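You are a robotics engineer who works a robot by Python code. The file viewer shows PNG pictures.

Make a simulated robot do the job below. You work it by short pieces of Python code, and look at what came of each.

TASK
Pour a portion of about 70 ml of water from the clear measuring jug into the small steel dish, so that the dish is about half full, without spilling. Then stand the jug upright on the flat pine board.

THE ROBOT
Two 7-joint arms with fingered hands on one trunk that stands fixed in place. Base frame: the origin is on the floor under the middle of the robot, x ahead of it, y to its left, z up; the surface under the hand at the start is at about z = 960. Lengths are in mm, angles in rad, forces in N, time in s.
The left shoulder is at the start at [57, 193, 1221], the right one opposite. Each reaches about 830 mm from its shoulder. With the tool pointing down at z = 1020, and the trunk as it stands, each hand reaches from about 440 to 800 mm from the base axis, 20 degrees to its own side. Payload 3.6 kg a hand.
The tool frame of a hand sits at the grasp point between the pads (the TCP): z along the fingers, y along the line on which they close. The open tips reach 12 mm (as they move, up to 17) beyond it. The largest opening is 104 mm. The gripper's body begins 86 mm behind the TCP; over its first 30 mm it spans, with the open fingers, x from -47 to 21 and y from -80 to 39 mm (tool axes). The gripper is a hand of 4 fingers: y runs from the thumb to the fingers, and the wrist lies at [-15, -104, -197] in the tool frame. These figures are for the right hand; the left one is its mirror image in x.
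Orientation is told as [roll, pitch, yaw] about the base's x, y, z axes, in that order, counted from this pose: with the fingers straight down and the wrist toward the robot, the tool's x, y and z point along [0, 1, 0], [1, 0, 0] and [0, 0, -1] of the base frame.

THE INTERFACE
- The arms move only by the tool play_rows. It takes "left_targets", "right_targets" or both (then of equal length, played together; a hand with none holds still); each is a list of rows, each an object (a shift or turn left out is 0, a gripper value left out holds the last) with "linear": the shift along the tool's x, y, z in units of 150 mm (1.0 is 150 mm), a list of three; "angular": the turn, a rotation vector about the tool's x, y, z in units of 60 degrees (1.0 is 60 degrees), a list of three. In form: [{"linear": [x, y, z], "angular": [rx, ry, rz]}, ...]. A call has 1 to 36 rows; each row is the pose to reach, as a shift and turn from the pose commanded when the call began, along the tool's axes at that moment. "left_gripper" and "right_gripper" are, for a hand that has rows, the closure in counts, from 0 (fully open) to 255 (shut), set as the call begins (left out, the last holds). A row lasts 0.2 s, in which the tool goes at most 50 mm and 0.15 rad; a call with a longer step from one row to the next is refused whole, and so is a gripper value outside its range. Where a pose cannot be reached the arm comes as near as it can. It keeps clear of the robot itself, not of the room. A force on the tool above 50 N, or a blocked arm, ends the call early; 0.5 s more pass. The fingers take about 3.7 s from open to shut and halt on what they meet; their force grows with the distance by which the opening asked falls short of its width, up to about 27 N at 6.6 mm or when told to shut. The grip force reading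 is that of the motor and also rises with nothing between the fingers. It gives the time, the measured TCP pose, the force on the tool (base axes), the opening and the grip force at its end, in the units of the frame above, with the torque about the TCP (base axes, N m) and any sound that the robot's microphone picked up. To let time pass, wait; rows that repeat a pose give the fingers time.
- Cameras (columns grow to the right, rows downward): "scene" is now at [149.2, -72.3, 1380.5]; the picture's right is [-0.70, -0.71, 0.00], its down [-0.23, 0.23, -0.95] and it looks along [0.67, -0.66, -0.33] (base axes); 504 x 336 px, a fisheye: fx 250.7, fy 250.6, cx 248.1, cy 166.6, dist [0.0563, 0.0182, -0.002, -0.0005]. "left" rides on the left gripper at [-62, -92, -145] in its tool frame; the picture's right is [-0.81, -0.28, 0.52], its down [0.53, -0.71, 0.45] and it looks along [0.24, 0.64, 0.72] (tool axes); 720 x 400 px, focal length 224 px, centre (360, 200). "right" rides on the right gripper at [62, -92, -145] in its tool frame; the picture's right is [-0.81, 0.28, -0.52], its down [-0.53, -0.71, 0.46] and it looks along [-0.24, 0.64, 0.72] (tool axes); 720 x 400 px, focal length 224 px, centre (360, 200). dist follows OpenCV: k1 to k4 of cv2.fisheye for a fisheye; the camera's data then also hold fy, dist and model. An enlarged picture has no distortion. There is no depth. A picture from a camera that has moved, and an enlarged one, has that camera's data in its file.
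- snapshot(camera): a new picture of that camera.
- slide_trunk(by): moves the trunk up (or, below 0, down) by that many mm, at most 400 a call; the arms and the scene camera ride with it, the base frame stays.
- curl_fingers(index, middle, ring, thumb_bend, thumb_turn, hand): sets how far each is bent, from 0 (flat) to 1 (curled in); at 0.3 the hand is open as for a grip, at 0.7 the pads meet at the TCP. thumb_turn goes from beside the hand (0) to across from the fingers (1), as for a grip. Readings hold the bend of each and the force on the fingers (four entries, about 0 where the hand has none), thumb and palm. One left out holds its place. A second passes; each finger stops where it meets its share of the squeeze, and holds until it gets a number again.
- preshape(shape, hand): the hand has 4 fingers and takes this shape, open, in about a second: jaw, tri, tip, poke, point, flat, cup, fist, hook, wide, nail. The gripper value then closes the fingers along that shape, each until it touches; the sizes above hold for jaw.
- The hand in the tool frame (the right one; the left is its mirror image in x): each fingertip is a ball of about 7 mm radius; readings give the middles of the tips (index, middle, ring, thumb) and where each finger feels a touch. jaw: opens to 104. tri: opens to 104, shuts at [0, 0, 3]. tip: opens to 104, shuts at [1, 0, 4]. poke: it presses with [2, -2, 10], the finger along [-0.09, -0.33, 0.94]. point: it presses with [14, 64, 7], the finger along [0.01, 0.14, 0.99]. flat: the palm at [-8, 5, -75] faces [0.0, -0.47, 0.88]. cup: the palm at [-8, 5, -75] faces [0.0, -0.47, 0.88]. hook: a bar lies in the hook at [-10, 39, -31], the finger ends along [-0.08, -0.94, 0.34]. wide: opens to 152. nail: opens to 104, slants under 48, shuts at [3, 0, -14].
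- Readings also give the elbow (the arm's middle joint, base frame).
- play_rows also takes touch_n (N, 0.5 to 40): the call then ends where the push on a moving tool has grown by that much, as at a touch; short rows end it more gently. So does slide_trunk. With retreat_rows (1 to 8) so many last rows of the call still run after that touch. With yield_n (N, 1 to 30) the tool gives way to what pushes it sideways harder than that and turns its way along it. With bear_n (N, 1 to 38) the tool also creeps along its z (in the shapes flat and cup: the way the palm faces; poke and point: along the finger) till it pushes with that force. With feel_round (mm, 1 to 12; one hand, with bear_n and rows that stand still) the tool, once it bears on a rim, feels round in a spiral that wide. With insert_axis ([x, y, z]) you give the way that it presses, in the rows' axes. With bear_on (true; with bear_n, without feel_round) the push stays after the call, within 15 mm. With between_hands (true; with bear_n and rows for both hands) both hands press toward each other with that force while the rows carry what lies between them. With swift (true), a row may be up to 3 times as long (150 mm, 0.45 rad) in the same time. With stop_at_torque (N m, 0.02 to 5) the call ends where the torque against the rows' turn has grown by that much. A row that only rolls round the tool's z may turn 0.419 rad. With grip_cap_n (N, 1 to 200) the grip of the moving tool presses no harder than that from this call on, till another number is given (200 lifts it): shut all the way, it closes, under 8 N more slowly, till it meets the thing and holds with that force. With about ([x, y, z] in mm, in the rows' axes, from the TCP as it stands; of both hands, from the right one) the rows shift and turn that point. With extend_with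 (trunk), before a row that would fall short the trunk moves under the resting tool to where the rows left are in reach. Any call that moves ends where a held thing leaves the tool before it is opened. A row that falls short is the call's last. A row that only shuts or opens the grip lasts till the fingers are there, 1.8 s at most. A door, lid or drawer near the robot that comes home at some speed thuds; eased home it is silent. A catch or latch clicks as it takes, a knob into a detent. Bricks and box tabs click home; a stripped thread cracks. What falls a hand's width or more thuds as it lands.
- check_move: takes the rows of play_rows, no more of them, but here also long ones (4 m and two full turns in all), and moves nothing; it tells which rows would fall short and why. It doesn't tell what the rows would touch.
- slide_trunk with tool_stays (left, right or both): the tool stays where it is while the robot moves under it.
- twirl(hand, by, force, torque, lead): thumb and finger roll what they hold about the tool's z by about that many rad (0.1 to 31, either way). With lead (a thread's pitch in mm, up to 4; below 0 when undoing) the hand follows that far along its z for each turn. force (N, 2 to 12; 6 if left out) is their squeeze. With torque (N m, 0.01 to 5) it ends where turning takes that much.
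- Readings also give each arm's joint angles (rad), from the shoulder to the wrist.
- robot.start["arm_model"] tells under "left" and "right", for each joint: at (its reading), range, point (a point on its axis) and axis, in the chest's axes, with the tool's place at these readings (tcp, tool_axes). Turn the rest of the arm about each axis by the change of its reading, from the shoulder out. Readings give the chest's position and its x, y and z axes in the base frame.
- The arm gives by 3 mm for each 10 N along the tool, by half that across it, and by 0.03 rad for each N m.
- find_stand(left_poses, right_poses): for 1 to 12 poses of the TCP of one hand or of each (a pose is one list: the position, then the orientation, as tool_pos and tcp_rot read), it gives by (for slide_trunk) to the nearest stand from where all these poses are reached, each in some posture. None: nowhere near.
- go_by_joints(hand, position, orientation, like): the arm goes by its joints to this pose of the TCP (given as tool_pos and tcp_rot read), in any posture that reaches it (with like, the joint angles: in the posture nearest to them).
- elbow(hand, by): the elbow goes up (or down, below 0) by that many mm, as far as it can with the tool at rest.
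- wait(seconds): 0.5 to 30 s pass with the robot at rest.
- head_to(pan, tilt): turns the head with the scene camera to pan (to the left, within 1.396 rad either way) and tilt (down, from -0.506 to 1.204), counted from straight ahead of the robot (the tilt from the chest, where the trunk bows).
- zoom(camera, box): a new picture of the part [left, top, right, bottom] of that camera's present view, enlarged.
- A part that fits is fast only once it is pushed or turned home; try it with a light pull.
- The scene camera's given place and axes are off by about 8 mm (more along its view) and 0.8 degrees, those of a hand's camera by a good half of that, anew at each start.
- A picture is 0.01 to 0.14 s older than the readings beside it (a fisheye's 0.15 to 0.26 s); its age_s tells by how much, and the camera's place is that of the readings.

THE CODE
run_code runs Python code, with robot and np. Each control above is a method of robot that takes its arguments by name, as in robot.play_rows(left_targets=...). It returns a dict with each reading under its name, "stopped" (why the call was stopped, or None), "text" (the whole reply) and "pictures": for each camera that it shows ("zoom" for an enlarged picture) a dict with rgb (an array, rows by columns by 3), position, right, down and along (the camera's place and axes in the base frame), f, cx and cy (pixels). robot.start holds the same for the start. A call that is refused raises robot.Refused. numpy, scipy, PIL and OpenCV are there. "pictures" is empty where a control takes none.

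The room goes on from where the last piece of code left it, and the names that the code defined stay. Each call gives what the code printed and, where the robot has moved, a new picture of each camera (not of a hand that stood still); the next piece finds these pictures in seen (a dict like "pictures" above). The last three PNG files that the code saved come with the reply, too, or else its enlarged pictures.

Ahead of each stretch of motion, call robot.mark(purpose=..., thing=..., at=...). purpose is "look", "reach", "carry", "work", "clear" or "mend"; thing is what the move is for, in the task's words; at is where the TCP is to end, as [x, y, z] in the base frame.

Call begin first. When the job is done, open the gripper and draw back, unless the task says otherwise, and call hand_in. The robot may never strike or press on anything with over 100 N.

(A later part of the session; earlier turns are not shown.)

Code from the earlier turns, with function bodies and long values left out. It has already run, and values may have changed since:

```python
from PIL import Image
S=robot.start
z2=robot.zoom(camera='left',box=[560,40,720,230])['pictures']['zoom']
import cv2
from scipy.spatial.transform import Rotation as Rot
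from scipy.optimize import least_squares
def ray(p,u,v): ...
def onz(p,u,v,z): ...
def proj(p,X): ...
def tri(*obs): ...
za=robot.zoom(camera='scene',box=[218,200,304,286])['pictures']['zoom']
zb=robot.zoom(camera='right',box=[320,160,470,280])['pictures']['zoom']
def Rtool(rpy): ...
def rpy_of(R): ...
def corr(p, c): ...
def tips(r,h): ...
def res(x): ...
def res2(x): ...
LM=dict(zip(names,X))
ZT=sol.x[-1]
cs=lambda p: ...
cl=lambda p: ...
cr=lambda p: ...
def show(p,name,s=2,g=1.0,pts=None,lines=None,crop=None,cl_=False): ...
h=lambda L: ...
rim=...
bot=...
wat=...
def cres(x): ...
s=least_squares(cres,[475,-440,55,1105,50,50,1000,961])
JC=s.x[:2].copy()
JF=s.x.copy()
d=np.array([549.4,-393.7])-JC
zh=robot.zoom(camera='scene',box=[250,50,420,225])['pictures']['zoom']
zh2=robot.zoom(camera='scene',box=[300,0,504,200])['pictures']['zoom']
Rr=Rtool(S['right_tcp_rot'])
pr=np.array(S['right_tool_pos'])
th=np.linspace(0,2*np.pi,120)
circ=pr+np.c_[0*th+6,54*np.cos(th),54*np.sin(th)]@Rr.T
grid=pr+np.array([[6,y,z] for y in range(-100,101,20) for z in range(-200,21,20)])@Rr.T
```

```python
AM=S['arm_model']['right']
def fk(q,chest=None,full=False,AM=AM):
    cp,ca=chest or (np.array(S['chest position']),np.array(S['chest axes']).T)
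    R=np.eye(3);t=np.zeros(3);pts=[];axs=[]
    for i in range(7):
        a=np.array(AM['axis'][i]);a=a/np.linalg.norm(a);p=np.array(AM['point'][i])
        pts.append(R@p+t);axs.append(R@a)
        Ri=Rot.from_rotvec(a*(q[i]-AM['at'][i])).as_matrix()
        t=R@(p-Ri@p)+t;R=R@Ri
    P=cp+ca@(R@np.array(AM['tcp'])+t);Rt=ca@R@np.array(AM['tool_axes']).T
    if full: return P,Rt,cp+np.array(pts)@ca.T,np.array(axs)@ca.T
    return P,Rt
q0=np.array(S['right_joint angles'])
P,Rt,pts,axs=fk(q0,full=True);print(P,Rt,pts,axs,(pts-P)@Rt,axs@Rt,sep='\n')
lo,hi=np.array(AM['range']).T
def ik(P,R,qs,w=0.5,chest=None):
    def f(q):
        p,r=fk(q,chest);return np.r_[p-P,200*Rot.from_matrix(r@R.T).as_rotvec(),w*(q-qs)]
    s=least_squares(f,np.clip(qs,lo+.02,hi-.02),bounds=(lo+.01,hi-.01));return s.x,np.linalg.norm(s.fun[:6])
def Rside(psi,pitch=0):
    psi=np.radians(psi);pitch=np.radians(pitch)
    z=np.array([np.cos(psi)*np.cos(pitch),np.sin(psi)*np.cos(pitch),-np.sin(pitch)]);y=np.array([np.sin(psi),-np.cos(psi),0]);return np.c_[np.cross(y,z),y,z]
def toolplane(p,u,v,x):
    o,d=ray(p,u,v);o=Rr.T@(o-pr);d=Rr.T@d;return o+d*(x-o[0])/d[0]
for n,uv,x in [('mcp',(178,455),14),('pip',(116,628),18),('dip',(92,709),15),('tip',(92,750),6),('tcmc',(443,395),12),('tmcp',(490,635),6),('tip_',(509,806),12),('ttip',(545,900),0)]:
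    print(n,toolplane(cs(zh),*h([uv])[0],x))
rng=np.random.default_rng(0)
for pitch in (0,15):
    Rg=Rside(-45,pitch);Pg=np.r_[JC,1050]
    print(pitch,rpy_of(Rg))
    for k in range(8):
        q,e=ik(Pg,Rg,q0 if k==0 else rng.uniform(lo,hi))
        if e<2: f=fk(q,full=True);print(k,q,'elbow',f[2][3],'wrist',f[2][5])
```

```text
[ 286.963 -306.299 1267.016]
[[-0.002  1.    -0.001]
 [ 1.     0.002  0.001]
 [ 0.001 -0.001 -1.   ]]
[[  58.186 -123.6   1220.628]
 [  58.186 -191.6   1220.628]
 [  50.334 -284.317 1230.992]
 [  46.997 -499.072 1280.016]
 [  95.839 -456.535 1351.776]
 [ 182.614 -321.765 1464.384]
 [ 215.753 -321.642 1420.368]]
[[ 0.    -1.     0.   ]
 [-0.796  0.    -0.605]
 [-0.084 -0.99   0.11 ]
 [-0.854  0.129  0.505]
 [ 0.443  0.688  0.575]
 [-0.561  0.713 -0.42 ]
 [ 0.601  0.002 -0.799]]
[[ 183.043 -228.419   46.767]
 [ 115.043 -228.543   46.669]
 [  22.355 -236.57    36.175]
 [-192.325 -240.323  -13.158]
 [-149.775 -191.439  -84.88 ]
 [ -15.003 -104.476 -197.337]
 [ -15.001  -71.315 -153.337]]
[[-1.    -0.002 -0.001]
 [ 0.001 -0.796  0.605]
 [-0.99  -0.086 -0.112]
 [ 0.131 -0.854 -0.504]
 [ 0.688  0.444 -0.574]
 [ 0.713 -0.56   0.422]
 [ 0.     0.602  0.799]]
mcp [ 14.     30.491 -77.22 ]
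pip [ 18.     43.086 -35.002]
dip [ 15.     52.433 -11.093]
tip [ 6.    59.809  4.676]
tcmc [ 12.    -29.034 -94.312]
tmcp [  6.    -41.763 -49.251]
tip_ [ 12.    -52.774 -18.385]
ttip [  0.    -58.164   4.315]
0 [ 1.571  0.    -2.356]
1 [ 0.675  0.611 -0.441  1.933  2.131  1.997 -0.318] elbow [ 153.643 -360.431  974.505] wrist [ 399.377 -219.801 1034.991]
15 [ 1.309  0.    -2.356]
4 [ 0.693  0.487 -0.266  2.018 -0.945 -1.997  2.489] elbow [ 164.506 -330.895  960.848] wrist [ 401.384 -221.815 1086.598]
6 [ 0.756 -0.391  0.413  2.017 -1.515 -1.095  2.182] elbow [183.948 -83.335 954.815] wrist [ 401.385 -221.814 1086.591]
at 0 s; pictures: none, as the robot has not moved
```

```python
def rows_to(poses,P,R):
    return [{'linear':list(map(float,R.T@(np.array(p)-P)/150)),'angular':list(map(float,Rot.from_matrix(R.T@r).as_rotvec()/(np.pi/3)))} for p,r in poses]
edge=lambda p:(np.array(p)[...,:2]-LM['c2'][:2])@np.array([0.711,-0.703])
# wrist disc
o,d=ray(cs(zh2),312,123);w=pr+Rr@[-15,-104.5,-197.3];a=axs[5]
t=np.linalg.lstsq(np.c_[d,-a],w-o,rcond=None);print('disc offset',t[0],t[1])
for uv in [(790,10),(840,130),(315,280),(480,422),(480,80),(410,540),(700,755),(870,228)]:
    o,d=ray(cs(zh2),uv[0]/2,uv[1]/2);n=np.cross(d,axs[4]);print(uv,np.linalg.norm(np.cross(w-o,d)),abs((w-o)@n)/np.linalg.norm(n))
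for psi in (-45,-55):
    Rg=Rside(psi,5);Pg=np.r_[JC,1045]-22*Rside(psi)[:,2]
    for q2 in (0,.15,.3,.5):
        q,e=ik(Pg,Rg,np.array([0.6,q2,-0.1-q2*.6,2,1.9,1.6,-.5]),w=np.array([.1,5,.1,.1,.1,.1,.1]))
        f=fk(q,full=True);print(psi,round(e,1),q,'elbow',f[2][3],edge(f[2][3]),'wrist',f[2][5],edge(f[2][5]))
    Pp=Pg-70*Rg[:,2]+[0,0,20]
    r=robot.check_move(right_targets=rows_to([(Pp,Rg),(Pg,Rg)],pr,Rr));print(r)
    print(robot.find_stand(right_poses=[list(Pp)+list(rpy_of(Rg)),list(Pg)+list(rpy_of(Rg))]))
```

```text
disc offset [230.019  36.518] [13.305]
(790, 10) 36.962528259888295 36.86013064036794
(840, 130) 42.65304453061938 37.25382132365329
(315, 280) 41.36598367931717 34.385438701035135
(480, 422) 42.152471458682456 25.247241420422913
(480, 80) 30.419223263901788 3.215552187492673
(410, 540) 70.23957826443495 51.98179627916207
(700, 755) 129.50729527353909 28.46869907452867
(870, 228) 53.91209297670608 36.560102439163344
-45 0.0 [ 0.53   0.     0.041  2.021  1.723  1.457 -0.644] elbow [ 126.239 -192.811  914.75 ] -215.48061019081376 wrist [ 383.424 -203.851 1047.253] -24.861074298906864
-45 0.0 [ 0.532  0.15  -0.065  2.021  1.811  1.615 -0.613] elbow [ 126.367 -236.337  918.066] -184.79076733672568 wrist [ 383.424 -203.851 1047.253] -24.861186752910093
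-45 0.0 [ 0.551  0.3   -0.177  2.021  1.906  1.77  -0.567] elbow [ 130.294 -278.884  928.437] -152.08874334794484 wrist [ 383.424 -203.851 1047.253] -24.86135272506734
-45 0.0 [ 0.609  0.5   -0.346  2.021  2.057  1.974 -0.474] elbow [ 141.594 -332.439  953.419] -106.40514923119375 wrist [ 383.423 -203.851 1047.253] -24.861678429062174
{'stopped': None, 'text': 'right hand would fall short: row 1, 2 (row 1: joint 4, 6 at its end (1 is at the shoulder); short by 203.0 mm and 2.217 rad; another posture of the arm reaches the last pose; with extend_with the robot looks for a place from which the rows are in reach)\nright fingertips at the last pose, as now bent (base frame): [[411.0, -461.0, 1049.0], [410.0, -461.0, 1032.0], [406.0, -457.0, 1016.0], [493.0, -377.0, 1044.0]]', 'right hand would fall short': 'row 1, 2 (row 1: joint 4, 6 at its end (1 is at the shoulder); short by 203.0 mm and 2.217 rad; another posture of the arm reaches the last pose; with extend_with the robot looks for a place from which the rows are in reach)', 'right fingertips at the last pose, as now bent (base frame)': [[411.0, -461.0, 1049.0], [410.0, -461.0, 1032.0], [406.0, -457.0, 1016.0], [493.0, -377.0, 1044.0]], 'pictures': {}}
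{'stopped': None, 'text': 'by: 0.0', 'by': 0.0, 'pictures': {}}
-55 0.0 [ 0.649  0.     0.005  1.863  1.614  1.633 -0.587] elbow [ 162.057 -191.759  924.985] -190.75393987587583 wrist [ 424.492 -193.163 1047.253] -3.175502244206533
-55 0.0 [ 0.658  0.15  -0.119  1.863  1.724  1.793 -0.571] elbow [ 163.644 -234.786  928.725] -159.37745065739523 wrist [ 424.492 -193.163 1047.253] -3.175569996717632
-55 0.0 [ 0.687  0.3   -0.251  1.863  1.846  1.953 -0.535] elbow [ 168.865 -276.844  940.134] -126.09880333694048 wrist [ 424.492 -193.163 1047.253] -3.1757281429378503
-55 0.0 [ 0.699  0.341 -0.289  1.863  1.882  1.997 -0.521] elbow [ 170.93  -288.103  944.64 ] -116.71593744826909 wrist [ 424.472 -193.177 1047.243] -3.179642780870426
{'stopped': None, 'text': 'right hand would fall short: row 1, 2 (row 1: joint 4, 6 at its end (1 is at the shoulder); short by 209.0 mm and 2.339 rad; another posture of the arm reaches the last pose; with extend_with the robot looks for a place from which the rows are in reach)\nright fingertips at the last pose, as now bent (base frame): [[407.0, -451.0, 1049.0], [406.0, -451.0, 1032.0], [403.0, -447.0, 1016.0], [502.0, -383.0, 1044.0]]', 'right hand would fall short': 'row 1, 2 (row 1: joint 4, 6 at its end (1 is at the shoulder); short by 209.0 mm and 2.339 rad; another posture of the arm reaches the last pose; with extend_with the robot looks for a place from which the rows are in reach)', 'right fingertips at the last pose, as now bent (base frame)': [[407.0, -451.0, 1049.0], [406.0, -451.0, 1032.0], [403.0, -447.0, 1016.0], [502.0, -383.0, 1044.0]], 'pictures': {}}
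{'stopped': None, 'text': 'by: 0.0', 'by': 0.0, 'pictures': {}}
at 0 s; pictures: scene
```

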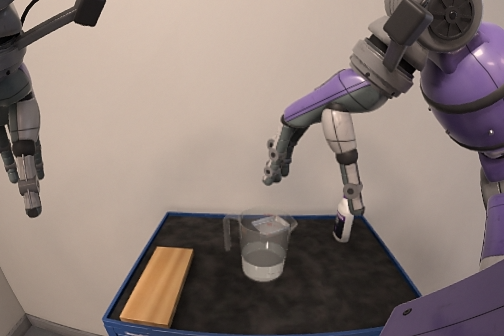

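```python
PSI=-48;PITCH=10;ZG=1052;DEP=18
Rg=Rside(PSI,PITCH);Pg=np.r_[JC,ZG]-DEP*Rside(PSI)[:,2]
handpts=np.array([[6,90,-8],[-28,90,-8],[0,-88,-8],[6,66,10],[0,-66,10],[-47,40,-85],[-47,-50,-129],[85,-110,-170]])
def report(q):
    P,R,pts,axs=fk(q,full=True);H=P+handpts@R.T
    dj=min(np.hypot(max(np.linalg.norm(x[:2]-JC)-60,0),max(x[2]-1105,0)) for x in H)
    F=pts[3]+np.linspace(0,1,21)[:,None]*(pts[5]-pts[3])
    dc=np.hypot(np.minimum(edge(F)+10,0),np.maximum(F[:,2]-970,0)).min()
    return P,H[:,2].min(),dj,dc,pts[3],pts[5]
for back,up,dpsi,dp in((100,70,10,10),(110,40,0,0)):
    Rp=Rside(PSI+dpsi,PITCH+dp);Pp=Pg-back*Rside(PSI)[:,2]+[0,0,up]
    qp,e=ik(Pp,Rp,np.array([0.5,.2,-.1,2.2,1.8,1.7,-.6]),w=np.array([.1,5,.1,.1,.1,.1,.1]));print(qp,e,Pp)
    for t in np.linspace(0,1,11):
        P,zm,dj,dc,el,wr=report(q0+t*(qp-q0));u=(Pp-pr)/np.linalg.norm(Pp-pr)
        print(round(t,1),P.round(),'dev',round(np.linalg.norm(np.cross(P-pr,u))),'zmin',round(zm),'jug',round(dj),'cart',round(dc),el.round(),wr.round())
qg,e=ik(Pg,Rg,qp);print(qg,report(qg))
```

```text
[ 0.68   0.136 -0.266  2.482  1.787  1.997 -1.316] 0.010366773905180664 [ 386.086 -345.52  1122.   ]
0.0 [ 287. -306. 1267.] dev 2 zmin 1257 jug 185 cart 313 [  47. -499. 1280.] [ 183. -322. 1464.]
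0.1 [ 242. -250. 1223.] dev 86 zmin 1195 jug 183 cart 270 [  79. -504. 1239.] [ 216. -334. 1429.]
0.2 [ 182. -213. 1216.] dev 146 zmin 1159 jug 231 cart 226 [ 108. -500. 1196.] [ 247. -337. 1391.]
0.3 [ 127. -206. 1237.] dev 172 zmin 1165 jug 267 cart 182 [ 132. -488. 1152.] [ 273. -332. 1351.]
0.4 [  91. -232. 1271.] dev 168 zmin 1199 jug 267 cart 138 [ 152. -469. 1108.] [ 293. -319. 1312.]
0.5 [  86. -282. 1300.] dev 147 zmin 1223 jug 262 cart 96 [ 168. -441. 1066.] [ 308. -298. 1275.]
0.6 [ 115. -341. 1310.] dev 132 zmin 1229 jug 247 cart 60 [ 178. -408. 1028.] [ 317. -273. 1243.]
0.7 [ 171. -391. 1293.] dev 128 zmin 1208 jug 223 cart 48 [ 182. -368.  993.] [ 320. -243. 1215.]
0.8 [ 245. -415. 1249.] dev 116 zmin 1181 jug 150 cart 73 [ 182. -324.  965.] [ 317. -211. 1195.]
0.9 [ 321. -401. 1187.] dev 75 zmin 1150 jug 81 cart 107 [ 178. -276.  944.] [ 311. -178. 1181.]
1.0 [ 386. -346. 1122.] dev 0 zmin 1098 jug 58 cart 144 [ 170. -226.  930.] [ 300. -146. 1175.]
[ 0.573  0.156 -0.361  2.309  1.605  1.997 -0.951] 0.006510296182163068 [ 379.395 -338.089 1092.   ]
0.0 [ 287. -306. 1267.] dev 2 zmin 1257 jug 185 cart 313 [  47. -499. 1280.] [ 183. -322. 1464.]
0.1 [ 248. -252. 1223.] dev 80 zmin 1193 jug 175 cart 270 [  79. -504. 1239.] [ 222. -338. 1428.]
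0.2 [ 197. -214. 1215.] dev 139 zmin 1154 jug 215 cart 226 [ 107. -500. 1196.] [ 259. -344. 1387.]
0.3 [ 150. -203. 1236.] dev 168 zmin 1157 jug 251 cart 181 [ 130. -489. 1151.] [ 290. -341. 1342.]
0.4 [ 121. -221. 1269.] dev 164 zmin 1189 jug 245 cart 135 [ 147. -469. 1105.] [ 315. -329. 1295.]
0.5 [ 120. -262. 1298.] dev 137 zmin 1207 jug 235 cart 92 [ 159. -442. 1062.] [ 333. -308. 1250.]
0.6 [ 147. -314. 1308.] dev 106 zmin 1209 jug 216 cart 58 [ 164. -409. 1022.] [ 344. -279. 1208.]
0.7 [ 198. -361. 1290.] dev 92 zmin 1181 jug 192 cart 56 [ 164. -370.  986.] [ 348. -245. 1171.]
0.8 [ 262. -388. 1242.] dev 84 zmin 1145 jug 140 cart 82 [ 159. -326.  956.] [ 346. -206. 1142.]
0.9 [ 326. -382. 1172.] dev 58 zmin 1105 jug 71 cart 114 [ 150. -279.  934.] [ 337. -164. 1122.]
1.0 [ 379. -338. 1092.] dev 0 zmin 1060 jug 74 cart 150 [ 137. -230.  920.] [ 325. -122. 1111.]
[ 0.625  0.235 -0.131  2.007  1.896  1.8   -0.699] (array([ 452.999, -419.834, 1052.   ]), np.float64(1020.4726461263779), np.float64(6.381112742496583), np.float64(73.02729895075966), array([ 152.787, -260.445,  929.931]), array([ 398.852, -203.571, 1071.493]))
at 0 s; pictures: none, as the robot has not moved
```

```python
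def family(P,R,n=60,chest=None):
    out=[]
    for k in range(n):
        q,e=ik(P,R,rng.uniform(lo,hi),w=0.05,chest=chest)
        if e<1: out.append(q)
    out.sort(key=lambda q:(q[5]>0,q[0]))
    last=None
    for q in out:
        if last is None or np.abs(q-last).max()>0.2:
            f=fk(q,chest,full=True);print('  ',q.round(2),'elbow',f[2][3].round(),'wrist',f[2][5].round());last=q
for psi,pit in((-48,10),(-38,10)):
    print(psi,pit);family(np.r_[JC,ZG]-DEP*Rside(psi)[:,2],Rside(psi,pit))
```

```text
-48 10
   [ 0.61  0.11 -0.04  2.01 -1.32 -1.68  2.41] elbow [ 151. -226.  923.] wrist [ 399. -204. 1072.]
   [ 0.63 -0.17  0.16  2.01 -1.49 -1.38  2.36] elbow [ 155. -145.  926.] wrist [ 399. -204. 1072.]
   [ 0.67  0.43 -0.29  2.01 -1.1  -2.    2.53] elbow [ 160. -314.  951.] wrist [ 399. -204. 1072.]
   [ 0.69 -0.39  0.35  2.01 -1.63 -1.13  2.36] elbow [167. -82. 948.] wrist [ 399. -204. 1072.]
   [ 0.62  0.15 -0.07  2.01  1.84  1.71 -0.73] elbow [ 151. -235.  925.] wrist [ 399. -204. 1071.]
   [ 0.62 -0.09  0.11  2.01  1.69  1.46 -0.78] elbow [ 153. -166.  923.] wrist [ 399. -204. 1071.]
   [ 0.67  0.43 -0.29  2.01  2.05  2.   -0.61] elbow [ 160. -314.  951.] wrist [ 399. -204. 1071.]
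   [ 0.69 -0.39  0.35  2.01  1.51  1.13 -0.79] elbow [167. -82. 948.] wrist [ 399. -204. 1071.]
-38 10
   [-0.68  2.56  0.31  2.15  0.93 -1.93 -1.91] elbow [ 305. -357. 1320.] wrist [ 360. -219. 1071.]
   [ 0.5   0.08  0.05  2.15 -1.21 -1.47  2.33] elbow [ 117. -217.  914.] wrist [ 360. -219. 1072.]
   [ 0.51  0.31 -0.1   2.15 -1.1  -1.69  2.43] elbow [ 118. -283.  927.] wrist [ 360. -219. 1072.]
   [ 0.51 -0.07  0.14  2.15 -1.28 -1.32  2.28] elbow [ 121. -174.  914.] wrist [ 360. -219. 1072.]
   [ 0.57 -0.3   0.3   2.15 -1.37 -1.07  2.21] elbow [ 134. -107.  929.] wrist [ 360. -219. 1072.]
   [ 0.59  0.64 -0.36  2.15 -0.87 -2.    2.64] elbow [ 133. -370.  974.] wrist [ 360. -219. 1072.]
   [ 0.6  -0.39  0.37  2.15 -1.41 -0.97  2.19] elbow [142. -82. 939.] wrist [ 360. -219. 1072.]
   [-0.68  2.56  0.31  2.15 -2.21  1.93  1.23] elbow [ 305. -357. 1320.] wrist [ 360. -219. 1072.]
   [ 0.5   0.15 -0.    2.15  1.97  1.54 -0.78] elbow [ 116. -240.  916.] wrist [ 360. -219. 1071.]
   [ 0.51  0.36 -0.13  2.15  2.07  1.74 -0.69] elbow [ 119. -298.  932.] wrist [ 360. -219. 1071.]
   [ 0.59  0.64 -0.36  2.15  2.27  2.   -0.5 ] elbow [ 133. -370.  974.] wrist [ 360. -219. 1071.]
   [ 0.6  -0.39  0.37  2.15  1.74  0.97 -0.95] elbow [141. -83. 939.] wrist [ 360. -219. 1071.]
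at 0 s; pictures: none, as the robot has not moved
```

```python
def Rjug(phi,th=0): return Rot.from_euler('ZY',[phi,th],degrees=True).as_matrix()
LIP=np.array([71.5,0,144.])
def grip_rel(Pg,Rg):
    Rj=Rjug(-155);Oj=np.r_[JC,ZT];return Rj.T@(Pg-Oj),Rj.T@Rg
def tool_from_jug(O,Rj,G): return O+Rj@G[0],Rj@G[1]
DC=np.array([572.,-580.])
def pour_pose(phi,th,G,back=25,zl=1035):
    Rj=Rjug(phi,th);L=np.r_[DC-back*Rjug(phi)[:2,0],zl];return tool_from_jug(L-Rj@LIP,Rj,G)
BC=np.mean([LM[k] for k in('b1','b2','b3','b4')],0);print(BC)
G=grip_rel(Pg,Rg)
for phi in(-104,-125,-145):
    P,R=pour_pose(phi,60,G);print('pour',phi,P);family(P,R,40)
for phi in(-104,-90):
    P,R=tool_from_jug(BC+[30,-30,0],Rjug(phi),G);print('place',phi,P);family(P,R,40)
print('inverted')
Ri=Rside(-75,15)@np.diag([-1,-1,1.]);family(np.r_[JC,1045]-18*Rside(-75)[:,2],Ri,50)
```

```text
377.] wrist [ 369. -417. 1112.]
   [-0.32  2.34 -0.22  1.89  2.81  0.79  2.22] elbow [ 221. -420. 1361.] wrist [ 369. -417. 1112.]
   [ 0.4   1.18 -0.04  1.89 -2.85  0.75  0.38] elbow [  87. -480. 1101.] wrist [ 369. -417. 1112.]
   [ 0.45  0.85  0.19  1.89 -2.76  0.87 -0.09] elbow [  95. -429. 1020.] wrist [ 369. -417. 1112.]
   [ 0.72  0.26  0.57  1.89 -2.8   1.13 -0.85] elbow [ 173. -286.  945.] wrist [ 369. -417. 1112.]
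   [ 0.84  0.09  0.71  1.89 -2.85  1.2  -1.08] elbow [ 209. -239.  950.] wrist [ 369. -417. 1112.]
   [ 2.24 -0.09  2.21  1.89  2.85  1.19 -2.77] elbow [ 365. -186. 1286.] wrist [ 369. -417. 1112.]
   [ 2.39  0.04  2.38  1.89  2.8   1.13 -2.99] elbow [ 351. -224. 1327.] wrist [ 369. -417. 1112.]
pour -125 [ 617.75  -484.652 1065.674]
   [-1.14  1.94  1.19  1.75  0.21 -1.13 -1.96] elbow [ 196. -473. 1213.] wrist [ 441. -356. 1112.]
   [-0.53  2.43  0.11  1.75  0.34 -0.95 -1.25] elbow [ 266. -394. 1340.] wrist [ 441. -356. 1112.]
   [ 0.8   0.35  0.22  1.75 -0.23 -1.12  2.97] elbow [ 197. -305.  964.] wrist [ 441. -356. 1112.]
   [ 0.91  0.06  0.48  1.75 -0.31 -1.03  2.6 ] elbow [ 231. -224.  962.] wrist [ 441. -356. 1112.]
   [ 0.93  1.01 -0.51  1.75  0.02 -1.19 -2.53] elbow [ 169. -449. 1080.] wrist [ 441. -356. 1112.]
   [ 0.99 -0.07  0.62  1.75 -0.34 -0.97  2.42] elbow [ 251. -187.  974.] wrist [ 441. -356. 1112.]
   [ 1.25 -0.31  0.99  1.75 -0.35 -0.84  1.96] elbow [ 296. -119. 1030.] wrist [ 441. -356. 1112.]
   [ 1.41 -0.39  1.21  1.75 -0.33 -0.78  1.72] elbow [ 316.  -98. 1070.] wrist [ 441. -356. 1112.]
   [ 1.54  1.22 -1.37  1.75  0.15 -1.16 -2.15] elbow [ 183. -474. 1169.] wrist [ 441. -356. 1112.]
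   [ 1.79  1.22 -1.69  1.75  0.18 -1.15 -2.05] elbow [ 190. -475. 1193.] wrist [ 441. -356. 1112.]
   [ 0.87  0.15  0.4   1.75  2.85  1.06 -0.43] elbow [ 220. -248.  958.] wrist [ 441. -356. 1112.]
   [ 0.98 -0.06  0.61  1.75  2.81  0.98 -0.71] elbow [ 249. -190.  972.] wrist [ 441. -356. 1112.]
   [ 1.34 -0.36  1.12  1.75  2.8   0.81 -1.32] elbow [ 308. -105. 1053.] wrist [ 441. -356. 1112.]
pour -145 [ 647.602 -506.049 1065.674]
   [-1.14  2.24  1.17  1.39  0.41 -1.36 -1.86] elbow [ 272. -420. 1214.] wrist [ 526. -324. 1112.]
   [-0.74  2.56  0.33  1.39  0.81 -1.09 -1.46] elbow [ 311. -356. 1304.] wrist [ 526. -324. 1112.]
   [ 1.06  0.24  0.13  1.39 -0.71 -1.18 -2.99] elbow [ 265. -269.  998.] wrist [ 526. -324. 1112.]
   [ 1.1   0.59 -0.35  1.39 -0.36 -1.38 -2.65] elbow [ 248. -358. 1035.] wrist [ 526. -324. 1112.]
   [ 1.19 -0.1   0.6   1.39 -1.   -0.89  2.99] elbow [ 296. -176. 1017.] wrist [ 526. -324. 1112.]
   [ 1.3   0.83 -0.84  1.39 -0.07 -1.45 -2.35] elbow [ 248. -406. 1094.] wrist [ 526. -324. 1112.]
   [ 1.54 -0.36  1.25  1.39 -1.29 -0.46  2.69] elbow [ 336. -106. 1103.] wrist [ 526. -324. 1112.]
   [ 1.86  0.93 -1.74  1.39  0.32 -1.4  -1.96] elbow [ 266. -425. 1191.] wrist [ 526. -324. 1112.]
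   [ 2.   -0.35  1.97  1.39  0.42 -0.01  0.44] elbow [ 361. -110. 1217.] wrist [ 526. -324. 1112.]
   [ 2.31 -0.09  2.56  1.39  1.31 -0.43 -0.94] elbow [ 361. -178. 1300.] wrist [ 526. -324. 1112.]
   [ 2.31  0.73 -2.56  1.39  0.68 -1.21 -1.6 ] elbow [ 297. -387. 1278.] wrist [ 526. -324. 1112.]
   [-0.86  2.39  0.65  1.39 -2.5   1.23  1.51] elbow [ 293. -393. 1271.] wrist [ 526. -324. 1112.]
   [-0.74  2.56  0.33  1.39 -2.33  1.09  1.68] elbow [ 311. -356. 1304.] wrist [ 526. -324. 1112.]
   [ 1.13  0.66 -0.46  1.39  2.85  1.41  0.57] elbow [ 247. -373. 1049.] wrist [ 526. -324. 1112.]
   [ 1.42 -0.31  1.04  1.39  1.93  0.59 -0.37] elbow [ 324. -120. 1072.] wrist [ 526. -324. 1112.]
   [ 1.67 -0.39  1.45  1.39  1.78  0.33 -0.54] elbow [ 345.  -99. 1133.] wrist [ 526. -324. 1112.]
   [ 1.8   0.93 -1.66  1.39 -2.85  1.41  1.15] elbow [ 263. -425. 1182.] wrist [ 526. -324. 1112.]
   [ 1.88 -0.38  1.78  1.39  1.69  0.12 -0.69] elbow [ 356. -102. 1187.] wrist [ 526. -324. 1112.]
   [ 1.93  0.92 -1.85  1.39 -2.78  1.38  1.23] elbow [ 269. -423. 1202.] wrist [ 526. -324. 1112.]
   [ 1.99 -0.35  1.96  1.39  2.85  0.01 -1.99] elbow [ 361. -110. 1215.] wrist [ 526. -324. 1112.]
   [ 2.06  0.88 -2.08  1.39 -2.68  1.34  1.32] elbow [ 276. -417. 1226.] wrist [ 526. -324. 1112.]
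   [ 2.31 -0.09  2.56  1.39 -1.83  0.43  2.2 ] elbow [ 361. -179. 1300.] wrist [ 526. -324. 1112.]
place -104 [ 585.828 -250.528 1069.569]
   [-1.14  2.33  1.08  2.09  0.04 -1.82 -2.77] elbow [ 291. -401. 1212.] wrist [ 384. -157. 1089.]
   [-0.8   2.56  0.62  2.09  0.31 -1.76 -2.4 ] elbow [ 318. -350. 1294.] wrist [ 384. -157. 1089.]
   [ 0.61 -0.39  0.15  2.09 -0.82 -0.78  1.72] elbow [147. -76. 943.] wrist [ 384. -157. 1089.]
   [ 0.62  0.09 -0.18  2.09 -0.8  -1.17  2.15] elbow [ 154. -216.  923.] wrist [ 384. -157. 1089.]
   [ 1.71  0.88 -1.71  2.09 -0.12 -1.82 -2.99] elbow [ 270. -414. 1158.] wrist [ 384. -157. 1089.]
   [ 1.95  0.83 -2.    2.09  0.01 -1.83 -2.81] elbow [ 287. -405. 1202.] wrist [ 384. -157. 1089.]
   [ 2.36  0.56 -2.56  2.09  0.34 -1.75 -2.36] elbow [ 321. -343. 1302.] wrist [ 384. -157. 1089.]
   [-0.83  2.53  0.66  2.09 -2.85  1.77  0.71] elbow [ 316. -356. 1287.] wrist [ 384. -157. 1089.]
   [ 0.6  -0.19  0.    2.09  2.31  0.95 -1.23] elbow [ 146. -134.  925.] wrist [ 384. -157. 1089.]
   [ 0.61 -0.39  0.15  2.09  2.32  0.78 -1.42] elbow [147. -76. 943.] wrist [ 384. -157. 1089.]
   [ 0.68  0.3  -0.33  2.09  2.4   1.32 -0.82] elbow [ 166. -274.  938.] wrist [ 384. -157. 1089.]
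   [ 1.26  0.84 -1.18  2.09  2.79  1.74 -0.16] elbow [ 238. -406. 1080.] wrist [ 384. -157. 1089.]
   [ 2.31  0.61 -2.48  2.09 -2.85  1.77  0.71] elbow [ 316. -356. 1287.] wrist [ 384. -157. 1089.]
place -90 [ 586.59  -254.848 1069.569]
   [-0.7   2.43  0.45  2.15  0.03 -1.52 -2.39] elbow [ 289. -385. 1308.] wrist [ 368. -213. 1089.]
   [ 0.65 -0.39  0.34  2.15 -0.19 -0.79  1.17] elbow [154. -82. 943.] wrist [ 368. -213. 1089.]
   [ 1.17  1.02 -1.09  2.15 -0.31 -1.38  2.99] elbow [ 195. -445. 1097.] wrist [ 368. -213. 1089.]
   [ 1.74  1.07 -1.77  2.15 -0.21 -1.46 -2.99] elbow [ 227. -451. 1174.] wrist [ 368. -213. 1089.]
   [ 2.36  0.81 -2.56  2.15 -0.03 -1.52 -2.52] elbow [ 277. -407. 1283.] wrist [ 368. -213. 1089.]
   [ 0.59 -0.2   0.2   2.15  2.85  0.84 -1.69] elbow [ 143. -135.  924.] wrist [ 368. -213. 1089.]
   [ 0.64  0.6  -0.34  2.15  2.73  1.17 -0.73] elbow [ 147. -359.  971.] wrist [ 368. -213. 1089.]
   [ 0.85  0.87 -0.68  2.15  2.77  1.3  -0.39] elbow [ 172. -419. 1037.] wrist [ 368. -213. 1089.]
   [ 1.13  1.01 -1.04  2.15  2.83  1.37 -0.18] elbow [ 192. -443. 1090.] wrist [ 368. -213. 1089.]
inverted
   [-1.14  1.82  1.1   2.35 -0.08 -1.65  0.5 ] elbow [ 159. -488. 1210.] wrist [ 311. -262. 1111.]
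   [-0.92  1.86  0.84  2.35 -0.05 -1.65  0.58] elbow [ 168. -485. 1229.] wrist [ 311. -262. 1111.]
   [-0.59  2.02  0.43  2.35  0.04 -1.66  0.79] elbow [ 194. -468. 1278.] wrist [ 311. -262. 1111.]
   [-0.41  2.56  0.    2.35  0.26 -1.57  1.37] elbow [ 267. -364. 1378.] wrist [ 311. -262. 1111.]
   [ 0.4   0.58 -0.    2.35 -0.4  -1.36 -0.55] elbow [  85. -363.  960.] wrist [ 311. -262. 1111.]
   [ 0.43  0.85 -0.16  2.35 -0.35 -1.47 -0.28] elbow [  91. -423. 1012.] wrist [ 311. -262. 1111.]
   [ 0.57 -0.24  0.43  2.35 -0.35 -1.   -1.46] elbow [ 136. -128.  924.] wrist [ 311. -262. 1111.]
   [ 0.65 -0.39  0.54  2.35 -0.29 -0.95 -1.66] elbow [155. -87. 942.] wrist [ 311. -262. 1111.]
   [ 1.48  1.35 -1.47  2.35 -0.13 -1.64  0.38] elbow [ 144. -490. 1177.] wrist [ 311. -262. 1111.]
   [ 1.83  1.34 -1.85  2.35 -0.1  -1.65  0.46] elbow [ 154. -489. 1198.] wrist [ 311. -262. 1111.]
   [ 2.23  1.28 -2.31  2.35 -0.05 -1.65  0.58] elbow [ 169. -485. 1229.] wrist [ 311. -262. 1111.]
   [ 2.44  1.21 -2.56  2.35 -0.   -1.66  0.69] elbow [ 182. -477. 1255.] wrist [ 311. -262. 1111.]
   [ 0.41  0.77 -0.1   2.35  2.77  1.44  2.77] elbow [  88. -406.  994.] wrist [ 311. -262. 1111.]
   [0.42 0.29 0.14 2.35 2.72 1.24 2.29] elbow [  91. -285.  924.] wrist [ 311. -262. 1111.]
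   [ 0.53 -0.14  0.36  2.35  2.76  1.05  1.81] elbow [ 123. -159.  916.] wrist [ 311. -262. 1111.]
at 0 s; pictures: none, as the robot has not moved
```

```python
CH1=(np.array(S['chest position'])+[0,0,80],np.array(S['chest axes']).T)
def clr(q,chest):
    P,R,pts,axs=fk(q,chest,full=True)
    F=pts[3]+np.linspace(0,1,21)[:,None]*(pts[5]-pts[3])
    return np.hypot(np.minimum(edge(F)+10,0),np.maximum(F[:,2]-970,0)).min(),pts[3],pts[5]
def sweep(name,P,R,chest,q2s=(0,.2,.4,.6,.8)):
    print(name,P.round())
    for q2 in q2s:
        q,e=ik(P,R,np.array([0.7,q2,-q2*.6,1.8,2.1,1.4,-.5]),w=np.array([.05,5,.05,.05,.05,.05,.05]),chest=chest)
        c,el,wr=clr(q,chest);print('   ',round(e,1),q.round(2),'clr',round(c),el.round(),wr.round())
PSI=-46;Rg=Rside(PSI,PITCH);Pg=np.r_[JC,ZG]-DEP*Rside(PSI)[:,2];G=grip_rel(Pg,Rg)
Rp=Rside(-32,12);Pp=np.r_[JC,ZG+45]-125*Rside(-32)[:,2]
sweep('pre',Pp,Rp,CH1);sweep('grip',Pg,Rg,CH1)
for phi in(-142,-135):
    for th,zl in((30,1090),(62,1035)): sweep(f'pour {phi} {th}',*pour_pose(phi,th,G,zl=zl),CH1)
for phi in(-125,-110): sweep(f'place {phi}',*tool_from_jug(BC+[15,-15,0],Rjug(phi),G),CH1)
qp,e=ik(Pp,Rp,np.array([0.4,.25,-.1,2.2,1.8,1.7,-.6]),w=np.array([.1,5,.1,.1,.1,.1,.1]),chest=CH1)
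for t in np.linspace(0,1,11):
    q=q0+t*(qp-q0);P,R=fk(q,CH1);u=Pp-pr-[0,0,80];u/=np.linalg.norm(u);print(P.round(),round(np.linalg.norm(np.cross(P-Pp,u))),clr(q,CH1))
```

```text
pre [ 359. -367. 1097.]
    0.0 [ 0.09  0.   -0.07  2.45  1.85  1.41 -0.74] clr 202 [ -11. -189.  995.] [ 248. -174. 1123.]
    0.0 [ 0.11  0.2  -0.17  2.45  1.9   1.62 -0.67] clr 202 [  -2. -249.  999.] [ 248. -174. 1123.]
    0.0 [ 0.16  0.4  -0.28  2.45  1.97  1.82 -0.59] clr 194 [  15. -306. 1012.] [ 248. -174. 1123.]
    0.0 [ 0.23  0.57 -0.4   2.45  2.06  2.   -0.5 ] clr 168 [  38. -352. 1032.] [ 248. -174. 1123.]
    0.0 [ 0.23  0.57 -0.4   2.45  2.06  2.   -0.5 ] clr 168 [  38. -352. 1032.] [ 248. -174. 1123.]
grip [ 453. -420. 1052.]
    0.0 [ 0.49  0.    0.05  1.87  1.76  1.47 -0.51] clr 98 [ 113. -193.  992.] [ 391. -206. 1071.]
    0.0 [ 0.49  0.2  -0.12  1.87  1.9   1.68 -0.45] clr 96 [ 114. -250.  998.] [ 391. -206. 1071.]
    0.0 [ 0.54  0.4  -0.3   1.87  2.07  1.88 -0.36] clr 96 [ 125. -305. 1016.] [ 391. -206. 1071.]
    0.0 [ 0.59  0.52 -0.42  1.87  2.19  2.   -0.28] clr 97 [ 135. -336. 1033.] [ 391. -206. 1071.]
    0.1 [ 0.59  0.52 -0.42  1.87  2.19  2.   -0.28] clr 97 [ 135. -336. 1033.] [ 391. -206. 1071.]
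pour -142 30 [ 647. -500. 1077.]
    0.0 [ 1.04  0.    0.43  1.25  1.95  0.87 -0.22] clr 110 [ 264. -204. 1064.] [ 527. -314. 1111.]
    0.0 [ 0.98  0.2   0.13  1.25  2.17  1.07 -0.09] clr 104 [ 248. -257. 1060.] [ 527. -314. 1111.]
    0.0 [ 0.98  0.4  -0.17  1.25  2.39  1.24  0.06] clr 110 [ 240. -309. 1074.] [ 527. -314. 1111.]
    0.0 [ 1.06  0.6  -0.52  1.25  2.65  1.37  0.26] clr 136 [ 241. -356. 1106.] [ 527. -314. 1111.]
    0.0 [ 1.2   0.73 -0.85  1.25  2.85  1.44  0.42] clr 141 [ 248. -383. 1141.] [ 527. -314. 1111.]
pour -142 62 [ 643. -503. 1068.]
    0.0 [0.98 0.   0.48 1.34 2.25 0.77 0.07] clr 104 [ 251. -205. 1054.] [ 506. -330. 1108.]
    0.0 [0.91 0.2  0.2  1.34 2.39 0.94 0.27] clr 96 [ 232. -259. 1049.] [ 506. -330. 1108.]
    0.0 [ 0.9   0.4  -0.07  1.34  2.54  1.08  0.47] clr 101 [ 221. -311. 1061.] [ 506. -330. 1108.]
    0.0 [ 0.95  0.6  -0.37  1.34  2.71  1.18  0.68] clr 122 [ 219. -359. 1090.] [ 506. -330. 1108.]
    0.0 [ 1.05  0.73 -0.63  1.34  2.85  1.24  0.85] clr 138 [ 223. -387. 1119.] [ 506. -330. 1108.]
pour -135 30 [ 637. -491. 1077.]
    0.0 [ 0.94  0.    0.43  1.42  2.16  0.81 -0.42] clr 101 [ 239. -204. 1045.] [ 495. -321. 1111.]
    0.0 [ 0.87  0.2   0.18  1.42  2.3   0.99 -0.24] clr 94 [ 221. -259. 1042.] [ 495. -321. 1111.]
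    0.0 [ 0.86  0.4  -0.07  1.42  2.45  1.14 -0.06] clr 98 [ 211. -311. 1055.] [ 495. -321. 1111.]
    0.0 [ 0.91  0.6  -0.35  1.42  2.62  1.27  0.13] clr 117 [ 210. -359. 1084.] [ 495. -321. 1111.]
    0.0 [ 1.07  0.8  -0.75  1.42  2.84  1.37  0.37] clr 141 [ 218. -402. 1132.] [ 495. -321. 1111.]
pour -135 62 [ 633. -495. 1068.]
    0.0 [ 0.9   0.    0.49  1.47  2.5   0.74 -0.17] clr 97 [ 230. -205. 1039.] [ 476. -340. 1108.]
    0.0 [0.82 0.2  0.25 1.47 2.55 0.88 0.09] clr 90 [ 208. -261. 1034.] [ 476. -340. 1108.]
    0.0 [0.8  0.4  0.02 1.47 2.64 0.99 0.32] clr 93 [ 195. -314. 1046.] [ 476. -340. 1108.]
    0.0 [ 0.82  0.6  -0.23  1.47  2.75  1.08  0.55] clr 109 [ 190. -362. 1073.] [ 476. -340. 1108.]
    0.0 [ 0.9   0.76 -0.48  1.47  2.85  1.14  0.74] clr 135 [ 192. -396. 1104.] [ 476. -340. 1108.]
place -125 [ 572. -230. 1070.]
    0.0 [ 0.63 -0.   -0.38  1.76  1.88  1.41 -0.54] clr 147 [ 156. -181. 1003.] [ 411.  -75. 1089.]
    0.0 [ 0.74  0.2  -0.59  1.76  2.06  1.63 -0.45] clr 137 [ 183. -238. 1017.] [ 411.  -75. 1089.]
    0.0 [ 0.93  0.4  -0.89  1.76  2.32  1.87 -0.28] clr 107 [ 223. -292. 1054.] [ 411.  -75. 1089.]
    0.0 [ 1.1   0.49 -1.12  1.76  2.51  2.   -0.13] clr 121 [ 251. -316. 1087.] [ 411.  -75. 1089.]
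    0.1 [ 1.1   0.49 -1.12  1.76  2.51  2.   -0.12] clr 121 [ 251. -316. 1087.] [ 411.  -75. 1089.]
place -110 [ 571. -234. 1070.]
    0.0 [ 0.48  0.   -0.21  1.94  2.06  1.04 -0.73] clr 141 [ 110. -185.  992.] [ 376. -126. 1089.]
    0.0 [ 0.54  0.2  -0.38  1.94  2.15  1.24 -0.6 ] clr 138 [ 126. -243.  999.] [ 376. -126. 1089.]
    0.0 [ 0.65  0.4  -0.58  1.94  2.26  1.43 -0.46] clr 123 [ 153. -298. 1022.] [ 376. -126. 1089.]
    0.0 [ 0.85  0.6  -0.89  1.94  2.43  1.64 -0.26] clr 107 [ 192. -349. 1065.] [ 376. -126. 1089.]
    0.0 [ 1.38  0.75 -1.56  1.94  2.8   1.88  0.15] clr 141 [ 264. -383. 1162.] [ 376. -126. 1089.]
[ 287. -306. 1347.] 2 (np.float64(392.7809256193718), array([  46.997, -499.072, 1360.016]), array([ 182.614, -321.765, 1544.384]))
[ 244. -242. 1300.] 90 (np.float64(351.9434227041597), array([  77.823, -503.655, 1321.293]), array([ 225.841, -333.801, 1503.127]))
[ 187. -199. 1297.] 156 (np.float64(307.562478473416), array([ 101.131, -501.134, 1277.492]), array([ 261.702, -338.412, 1455.152]))
[ 138. -187. 1330.] 185 (np.float64(260.7145644604207), array([ 115.865, -491.557, 1230.699]), array([ 288.737, -335.723, 1402.911]))
[ 117. -209. 1377.] 174 (np.float64(213.4422391137517), array([ 121.497, -475.134, 1183.19 ]), array([ 306.172, -326.135, 1349.084]))
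[ 131. -258. 1414.] 133 (np.float64(169.77736317845586), array([ 118.048, -452.235, 1137.294]), array([ 313.946, -310.311, 1296.381]))
[ 174. -320. 1420.] 94 (np.float64(137.91886187999694), array([ 106.094, -423.38 , 1095.263]), array([ 312.685, -289.143, 1247.339]))
[ 234. -375. 1385.] 87 (np.float64(130.6260728534669), array([  86.726, -389.229, 1059.131]), array([ 303.621, -263.712, 1204.142]))
[ 294. -409. 1310.] 90 (np.float64(152.03424684915706), array([  61.484, -350.564, 1030.605]), array([ 288.459, -235.239, 1168.471]))
[ 338. -408. 1207.] 65 (np.float64(178.25381890807273), array([  32.261, -308.272, 1010.958]), array([ 269.221, -205.033, 1141.401]))
[ 359. -367. 1097.] 0 (np.float64(200.86782386531576), array([   1.194, -263.322, 1000.959]), array([ 248.055, -174.435, 1123.354]))
at 0 s; pictures: none, as the robot has not moved
```

```python
robot.mark(purpose='reach',thing='clear measuring jug',at=[float(v) for v in Pg])
def st(r):
    for k in r:
        if k.startswith('right_') or k in('stopped','time','chest position','chest axes','sound','trunk travel left (down, up)'): print(k,r[k])
    ex=[k for k in r if k not in S and k!='sound']
    for k in ex:
        if not k.startswith('right_'): print(k,r[k])
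r=robot.slide_trunk(by=80);st(r)
```

```text
stopped None
time 1.5
right_tool_pos [288.4, -308.9, 1345.0]
right_tcp_rot [-0.003, 0.005, 0.002]
right_force [-0.3, 0.8, 0.6]
right_torque [0.0, -0.01, 0.0]
right_finger_gap 103.5
right_grip_force 0.0
right_shape jaw
right_bend [0.3, 0.3, 0.3, 0.3, 0.97]
right_finger forces [0.1, 0.0, 0.1, 0.0, 0.1, 0.0]
right_fingertips [[6.3, 58.6, 3.9], [-11.1, 58.4, 4.0], [-27.9, 59.5, 0.0], [-0.3, -59.1, 2.5]]
right_joint angles [0.618, 1.862, 0.321, 2.215, -1.257, 1.511, -2.438]
right_elbow [-12.1, -488.3, 1409.2]
trunk travel left (down, up) [-530.0, 6.0]
chest position [-10.2, -0.7, 1312.3]
chest axes [[0.989, 0.0, -0.1477], [0.0, 1.0, 0.0001], [0.1477, -0.0001, 0.989]]
at 2 s; pictures: scene, right, left
```

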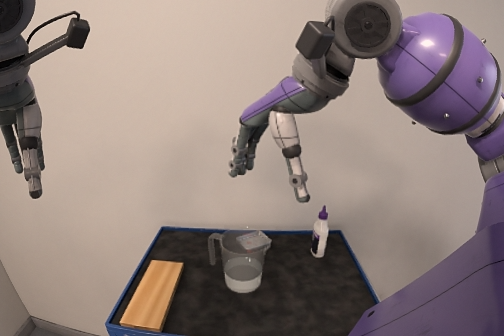

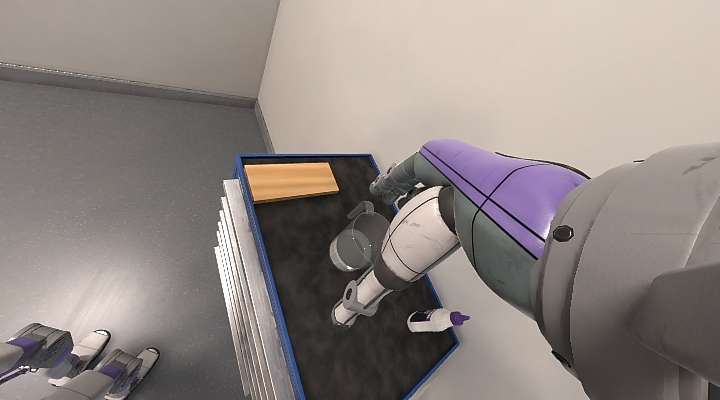

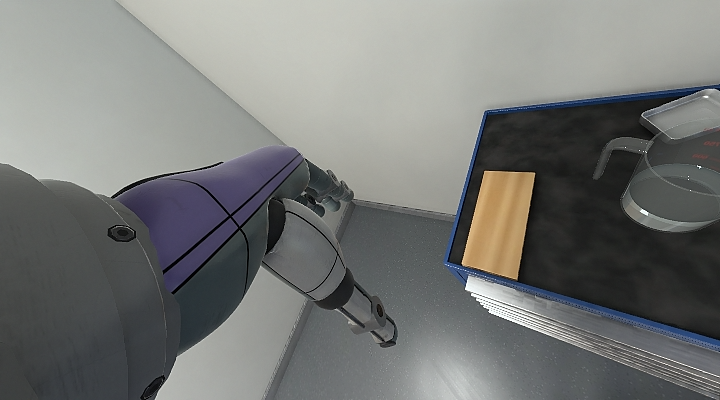

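```python
chest=lambda r:(np.array(r['chest position']),np.array(r['chest axes']).T)
r1=r;CH1=chest(r);q1=np.array(r['right_joint angles']);print(fk(q1,CH1)[0],r['right_tool_pos'])
sweep('grip',Pg,Rg,CH1)
for phi in(-140,-130,-120):
    for th,zl in((30,1090),(62,1035)): sweep(f'pour {phi} {th}',*pour_pose(phi,th,G,zl=zl),CH1,(0,.2,.4,.6))
for phi in(-125,): sweep(f'place {phi}',*tool_from_jug(BC+[15,-15,0],Rjug(phi),G),CH1)
for psi,back,up in((-42,100,30),):
    Rp=Rside(psi,10);Pp=np.r_[JC,ZG+up]-back*Rside(psi)[:,2]
    qp,e=ik(Pp,Rp,np.array([0.4,.2,-.1,2.,1.8,1.6,-.6]),w=np.array([.1,5,.1,.1,.1,.1,.1]),chest=CH1);print(qp,e)
    for t in np.linspace(0,1,11):
        q=q1+t*(qp-q1);P,R,pts,axs=fk(q,CH1,True);u=Pp-r['right_tool_pos'];u/=np.linalg.norm(u);H=P+handpts[3:]@R.T
        print(P.round(),round(np.linalg.norm(np.cross(P-Pp,u))),round(clr(q,CH1)[0]),'shoulder',np.linalg.norm(H-pts[1],axis=1).min().round(),'head',np.linalg.norm(H-seen['scene']['position'],axis=1).min().round())
ya=robot.zoom(camera='scene',box=[198,215,282,299])['pictures']['zoom']
yl=robot.zoom(camera='left',box=[585,80,720,240])['pictures']['zoom']
ys=robot.zoom(camera='scene',box=[95,200,385,336])['pictures']['zoom']
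def circle(c,r,n=60): t=np.linspace(0,2*np.pi,n);return np.array(c)+np.c_[r*np.cos(t),r*np.sin(t),0*t]
jm=[circle([*JC,JF[3]],JF[2]),circle([*JC,JF[7]],JF[4]),circle([*JC,JF[6]],JF[5]),np.array(list(LM.values()))]
show(cs(ya),'a.png',2,.8,pts=jm);show(cl(yl),'b.png',2,.7,pts=jm);show(cs(ys),'c.png',2,.8,pts=jm)
```

```text
[ 288.201 -308.972 1346.568] [288.4, -308.9, 1345.0]
grip [ 453. -420. 1052.]
    0.0 [ 0.37  0.    0.04  1.65  1.74  1.47 -0.44] clr 100 [ 108. -194. 1012.] [ 391. -206. 1071.]
    0.0 [ 0.39  0.2  -0.16  1.65  1.93  1.67 -0.38] clr 99 [ 110. -251. 1018.] [ 391. -206. 1071.]
    0.0 [ 0.45  0.4  -0.39  1.65  2.14  1.87 -0.28] clr 100 [ 121. -305. 1038.] [ 391. -206. 1071.]
    0.0 [ 0.52  0.53 -0.56  1.65  2.31  2.   -0.18] clr 102 [ 133. -337. 1060.] [ 391. -206. 1071.]
    0.0 [ 0.52  0.53 -0.56  1.65  2.31  2.   -0.18] clr 102 [ 133. -337. 1060.] [ 391. -206. 1071.]
pour -140 30 [ 644. -497. 1077.]
    0.0 [ 0.94  0.    0.52  0.96  1.75  0.76 -0.06] clr 139 [ 249. -208. 1108.] [ 518. -315. 1111.]
    0.0 [0.88 0.2  0.09 0.96 2.1  0.98 0.04] clr 134 [ 235. -258. 1101.] [ 518. -315. 1111.]
    0.0 [ 0.9   0.4  -0.33  0.96  2.42  1.14  0.2 ] clr 141 [ 229. -306. 1116.] [ 518. -315. 1111.]
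    0.0 [ 1.06  0.6  -0.9   0.96  2.83  1.27  0.44] clr 141 [ 235. -350. 1158.] [ 518. -315. 1111.]
pour -140 62 [ 640. -501. 1068.]
    0.0 [0.88 0.   0.55 1.07 2.09 0.64 0.16] clr 130 [ 237. -208. 1094.] [ 498. -333. 1108.]
    0.0 [0.8  0.2  0.17 1.07 2.31 0.83 0.36] clr 123 [ 218. -260. 1085.] [ 498. -333. 1108.]
    0.0 [ 0.81  0.4  -0.19  1.07  2.53  0.97  0.57] clr 131 [ 209. -310. 1098.] [ 498. -333. 1108.]
    0.0 [ 0.9   0.6  -0.62  1.07  2.79  1.08  0.81] clr 138 [ 210. -355. 1131.] [ 498. -333. 1108.]
pour -130 30 [ 629. -486. 1077.]
    0.0 [ 0.77  0.    0.48  1.24  2.14  0.67 -0.43] clr 120 [ 213. -207. 1072.] [ 473. -329. 1111.]
    0.0 [ 0.71  0.2   0.17  1.24  2.3   0.86 -0.23] clr 114 [ 195. -260. 1066.] [ 473. -329. 1111.]
    0.0 [ 0.7   0.4  -0.12  1.24  2.47  1.   -0.04] clr 119 [ 186. -311. 1079.] [ 473. -329. 1111.]
    0.0 [ 0.77  0.6  -0.47  1.24  2.66  1.13  0.18] clr 140 [ 185. -359. 1109.] [ 473. -329. 1111.]
pour -130 62 [ 625. -490. 1068.]
    0.0 [ 0.75  0.    0.55  1.29  2.54  0.61 -0.27] clr 115 [ 206. -209. 1066.] [ 456. -349. 1108.]
    0.0 [0.66 0.2  0.25 1.29 2.59 0.74 0.04] clr 109 [ 184. -262. 1058.] [ 456. -349. 1108.]
    0.0 [ 0.64  0.4  -0.02  1.29  2.67  0.85  0.3 ] clr 113 [ 171. -314. 1069.] [ 456. -349. 1108.]
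    0.0 [ 0.68  0.6  -0.33  1.29  2.79  0.94  0.56] clr 130 [ 167. -362. 1097.] [ 456. -349. 1108.]
pour -120 30 [ 612. -477. 1077.]
    0.0 [ 0.67  0.    0.53  1.43  2.57  0.61 -0.85] clr 112 [ 186. -208. 1051.] [ 431. -350. 1111.]
    0.0 [ 0.58  0.2   0.27  1.43  2.58  0.74 -0.54] clr 106 [ 163. -263. 1045.] [ 431. -350. 1111.]
    0.0 [ 0.55  0.4   0.03  1.43  2.63  0.85 -0.28] clr 108 [ 149. -316. 1057.] [ 431. -350. 1111.]
    0.0 [ 0.57  0.6  -0.23  1.43  2.71  0.95 -0.03] clr 122 [ 143. -364. 1083.] [ 431. -350. 1111.]
pour -120 62 [ 609. -482. 1068.]
    6.6 [ 0.53  0.33  0.17  1.43  2.85  0.72 -0.04] clr 102 [ 145. -299. 1047.] [ 421. -366. 1103.]
    6.6 [ 0.52  0.34  0.15  1.43  2.85  0.72 -0.02] clr 102 [ 144. -303. 1048.] [ 421. -366. 1103.]
    6.6 [0.52 0.36 0.13 1.43 2.85 0.73 0.01] clr 102 [ 142. -307. 1049.] [ 421. -366. 1103.]
    6.6 [0.52 0.37 0.12 1.43 2.85 0.73 0.03] clr 103 [ 141. -311. 1050.] [ 421. -366. 1103.]
place -125 [ 572. -230. 1070.]
    0.0 [ 0.52 -0.   -0.38  1.53  1.92  1.39 -0.45] clr 147 [ 149. -182. 1029.] [ 411.  -75. 1089.]
    0.0 [ 0.64  0.2  -0.65  1.53  2.16  1.61 -0.34] clr 147 [ 175. -238. 1047.] [ 411.  -75. 1089.]
    0.0 [ 0.88  0.4  -1.07  1.53  2.52  1.85 -0.11] clr 146 [ 219. -291. 1097.] [ 411.  -75. 1089.]
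    0.0 [ 1.13  0.47 -1.45  1.53  2.85  1.97  0.14] clr 147 [ 254. -310. 1152.] [ 411.  -75. 1089.]
    0.0 [ 1.13  0.47 -1.45  1.53  2.85  1.97  0.14] clr 147 [ 254. -310. 1152.] [ 411.  -75. 1089.]
[ 0.212  0.2   -0.27   2.013  1.854  1.791 -0.528] 1.3617257786384582e-05
[ 288. -309. 1347.] 1 449 shoulder 244.0 head 185.0
[ 249. -246. 1311.] 81 399 shoulder 183.0 head 224.0
[ 204. -200. 1319.] 137 347 shoulder 148.0 head 193.0
[ 169. -185. 1358.] 154 295 shoulder 159.0 head 166.0
[ 154. -207. 1404.] 130 245 shoulder 160.0 head 139.0
[ 166. -259. 1435.] 84 199 shoulder 167.0 head 145.0
[ 203. -325. 1433.] 61 163 shoulder 192.0 head 221.0
[ 255. -386. 1389.] 87 145 shoulder 242.0 head 321.0
[ 312. -421. 1307.] 102 145 shoulder 302.0 head 396.0
[ 360. -417. 1198.] 75 150 shoulder 360.0 head 394.0
[ 391. -366. 1082.] 0 163 shoulder 360.0 head 398.0
at 2 s; pictures: a.png, b.png, c.png
```

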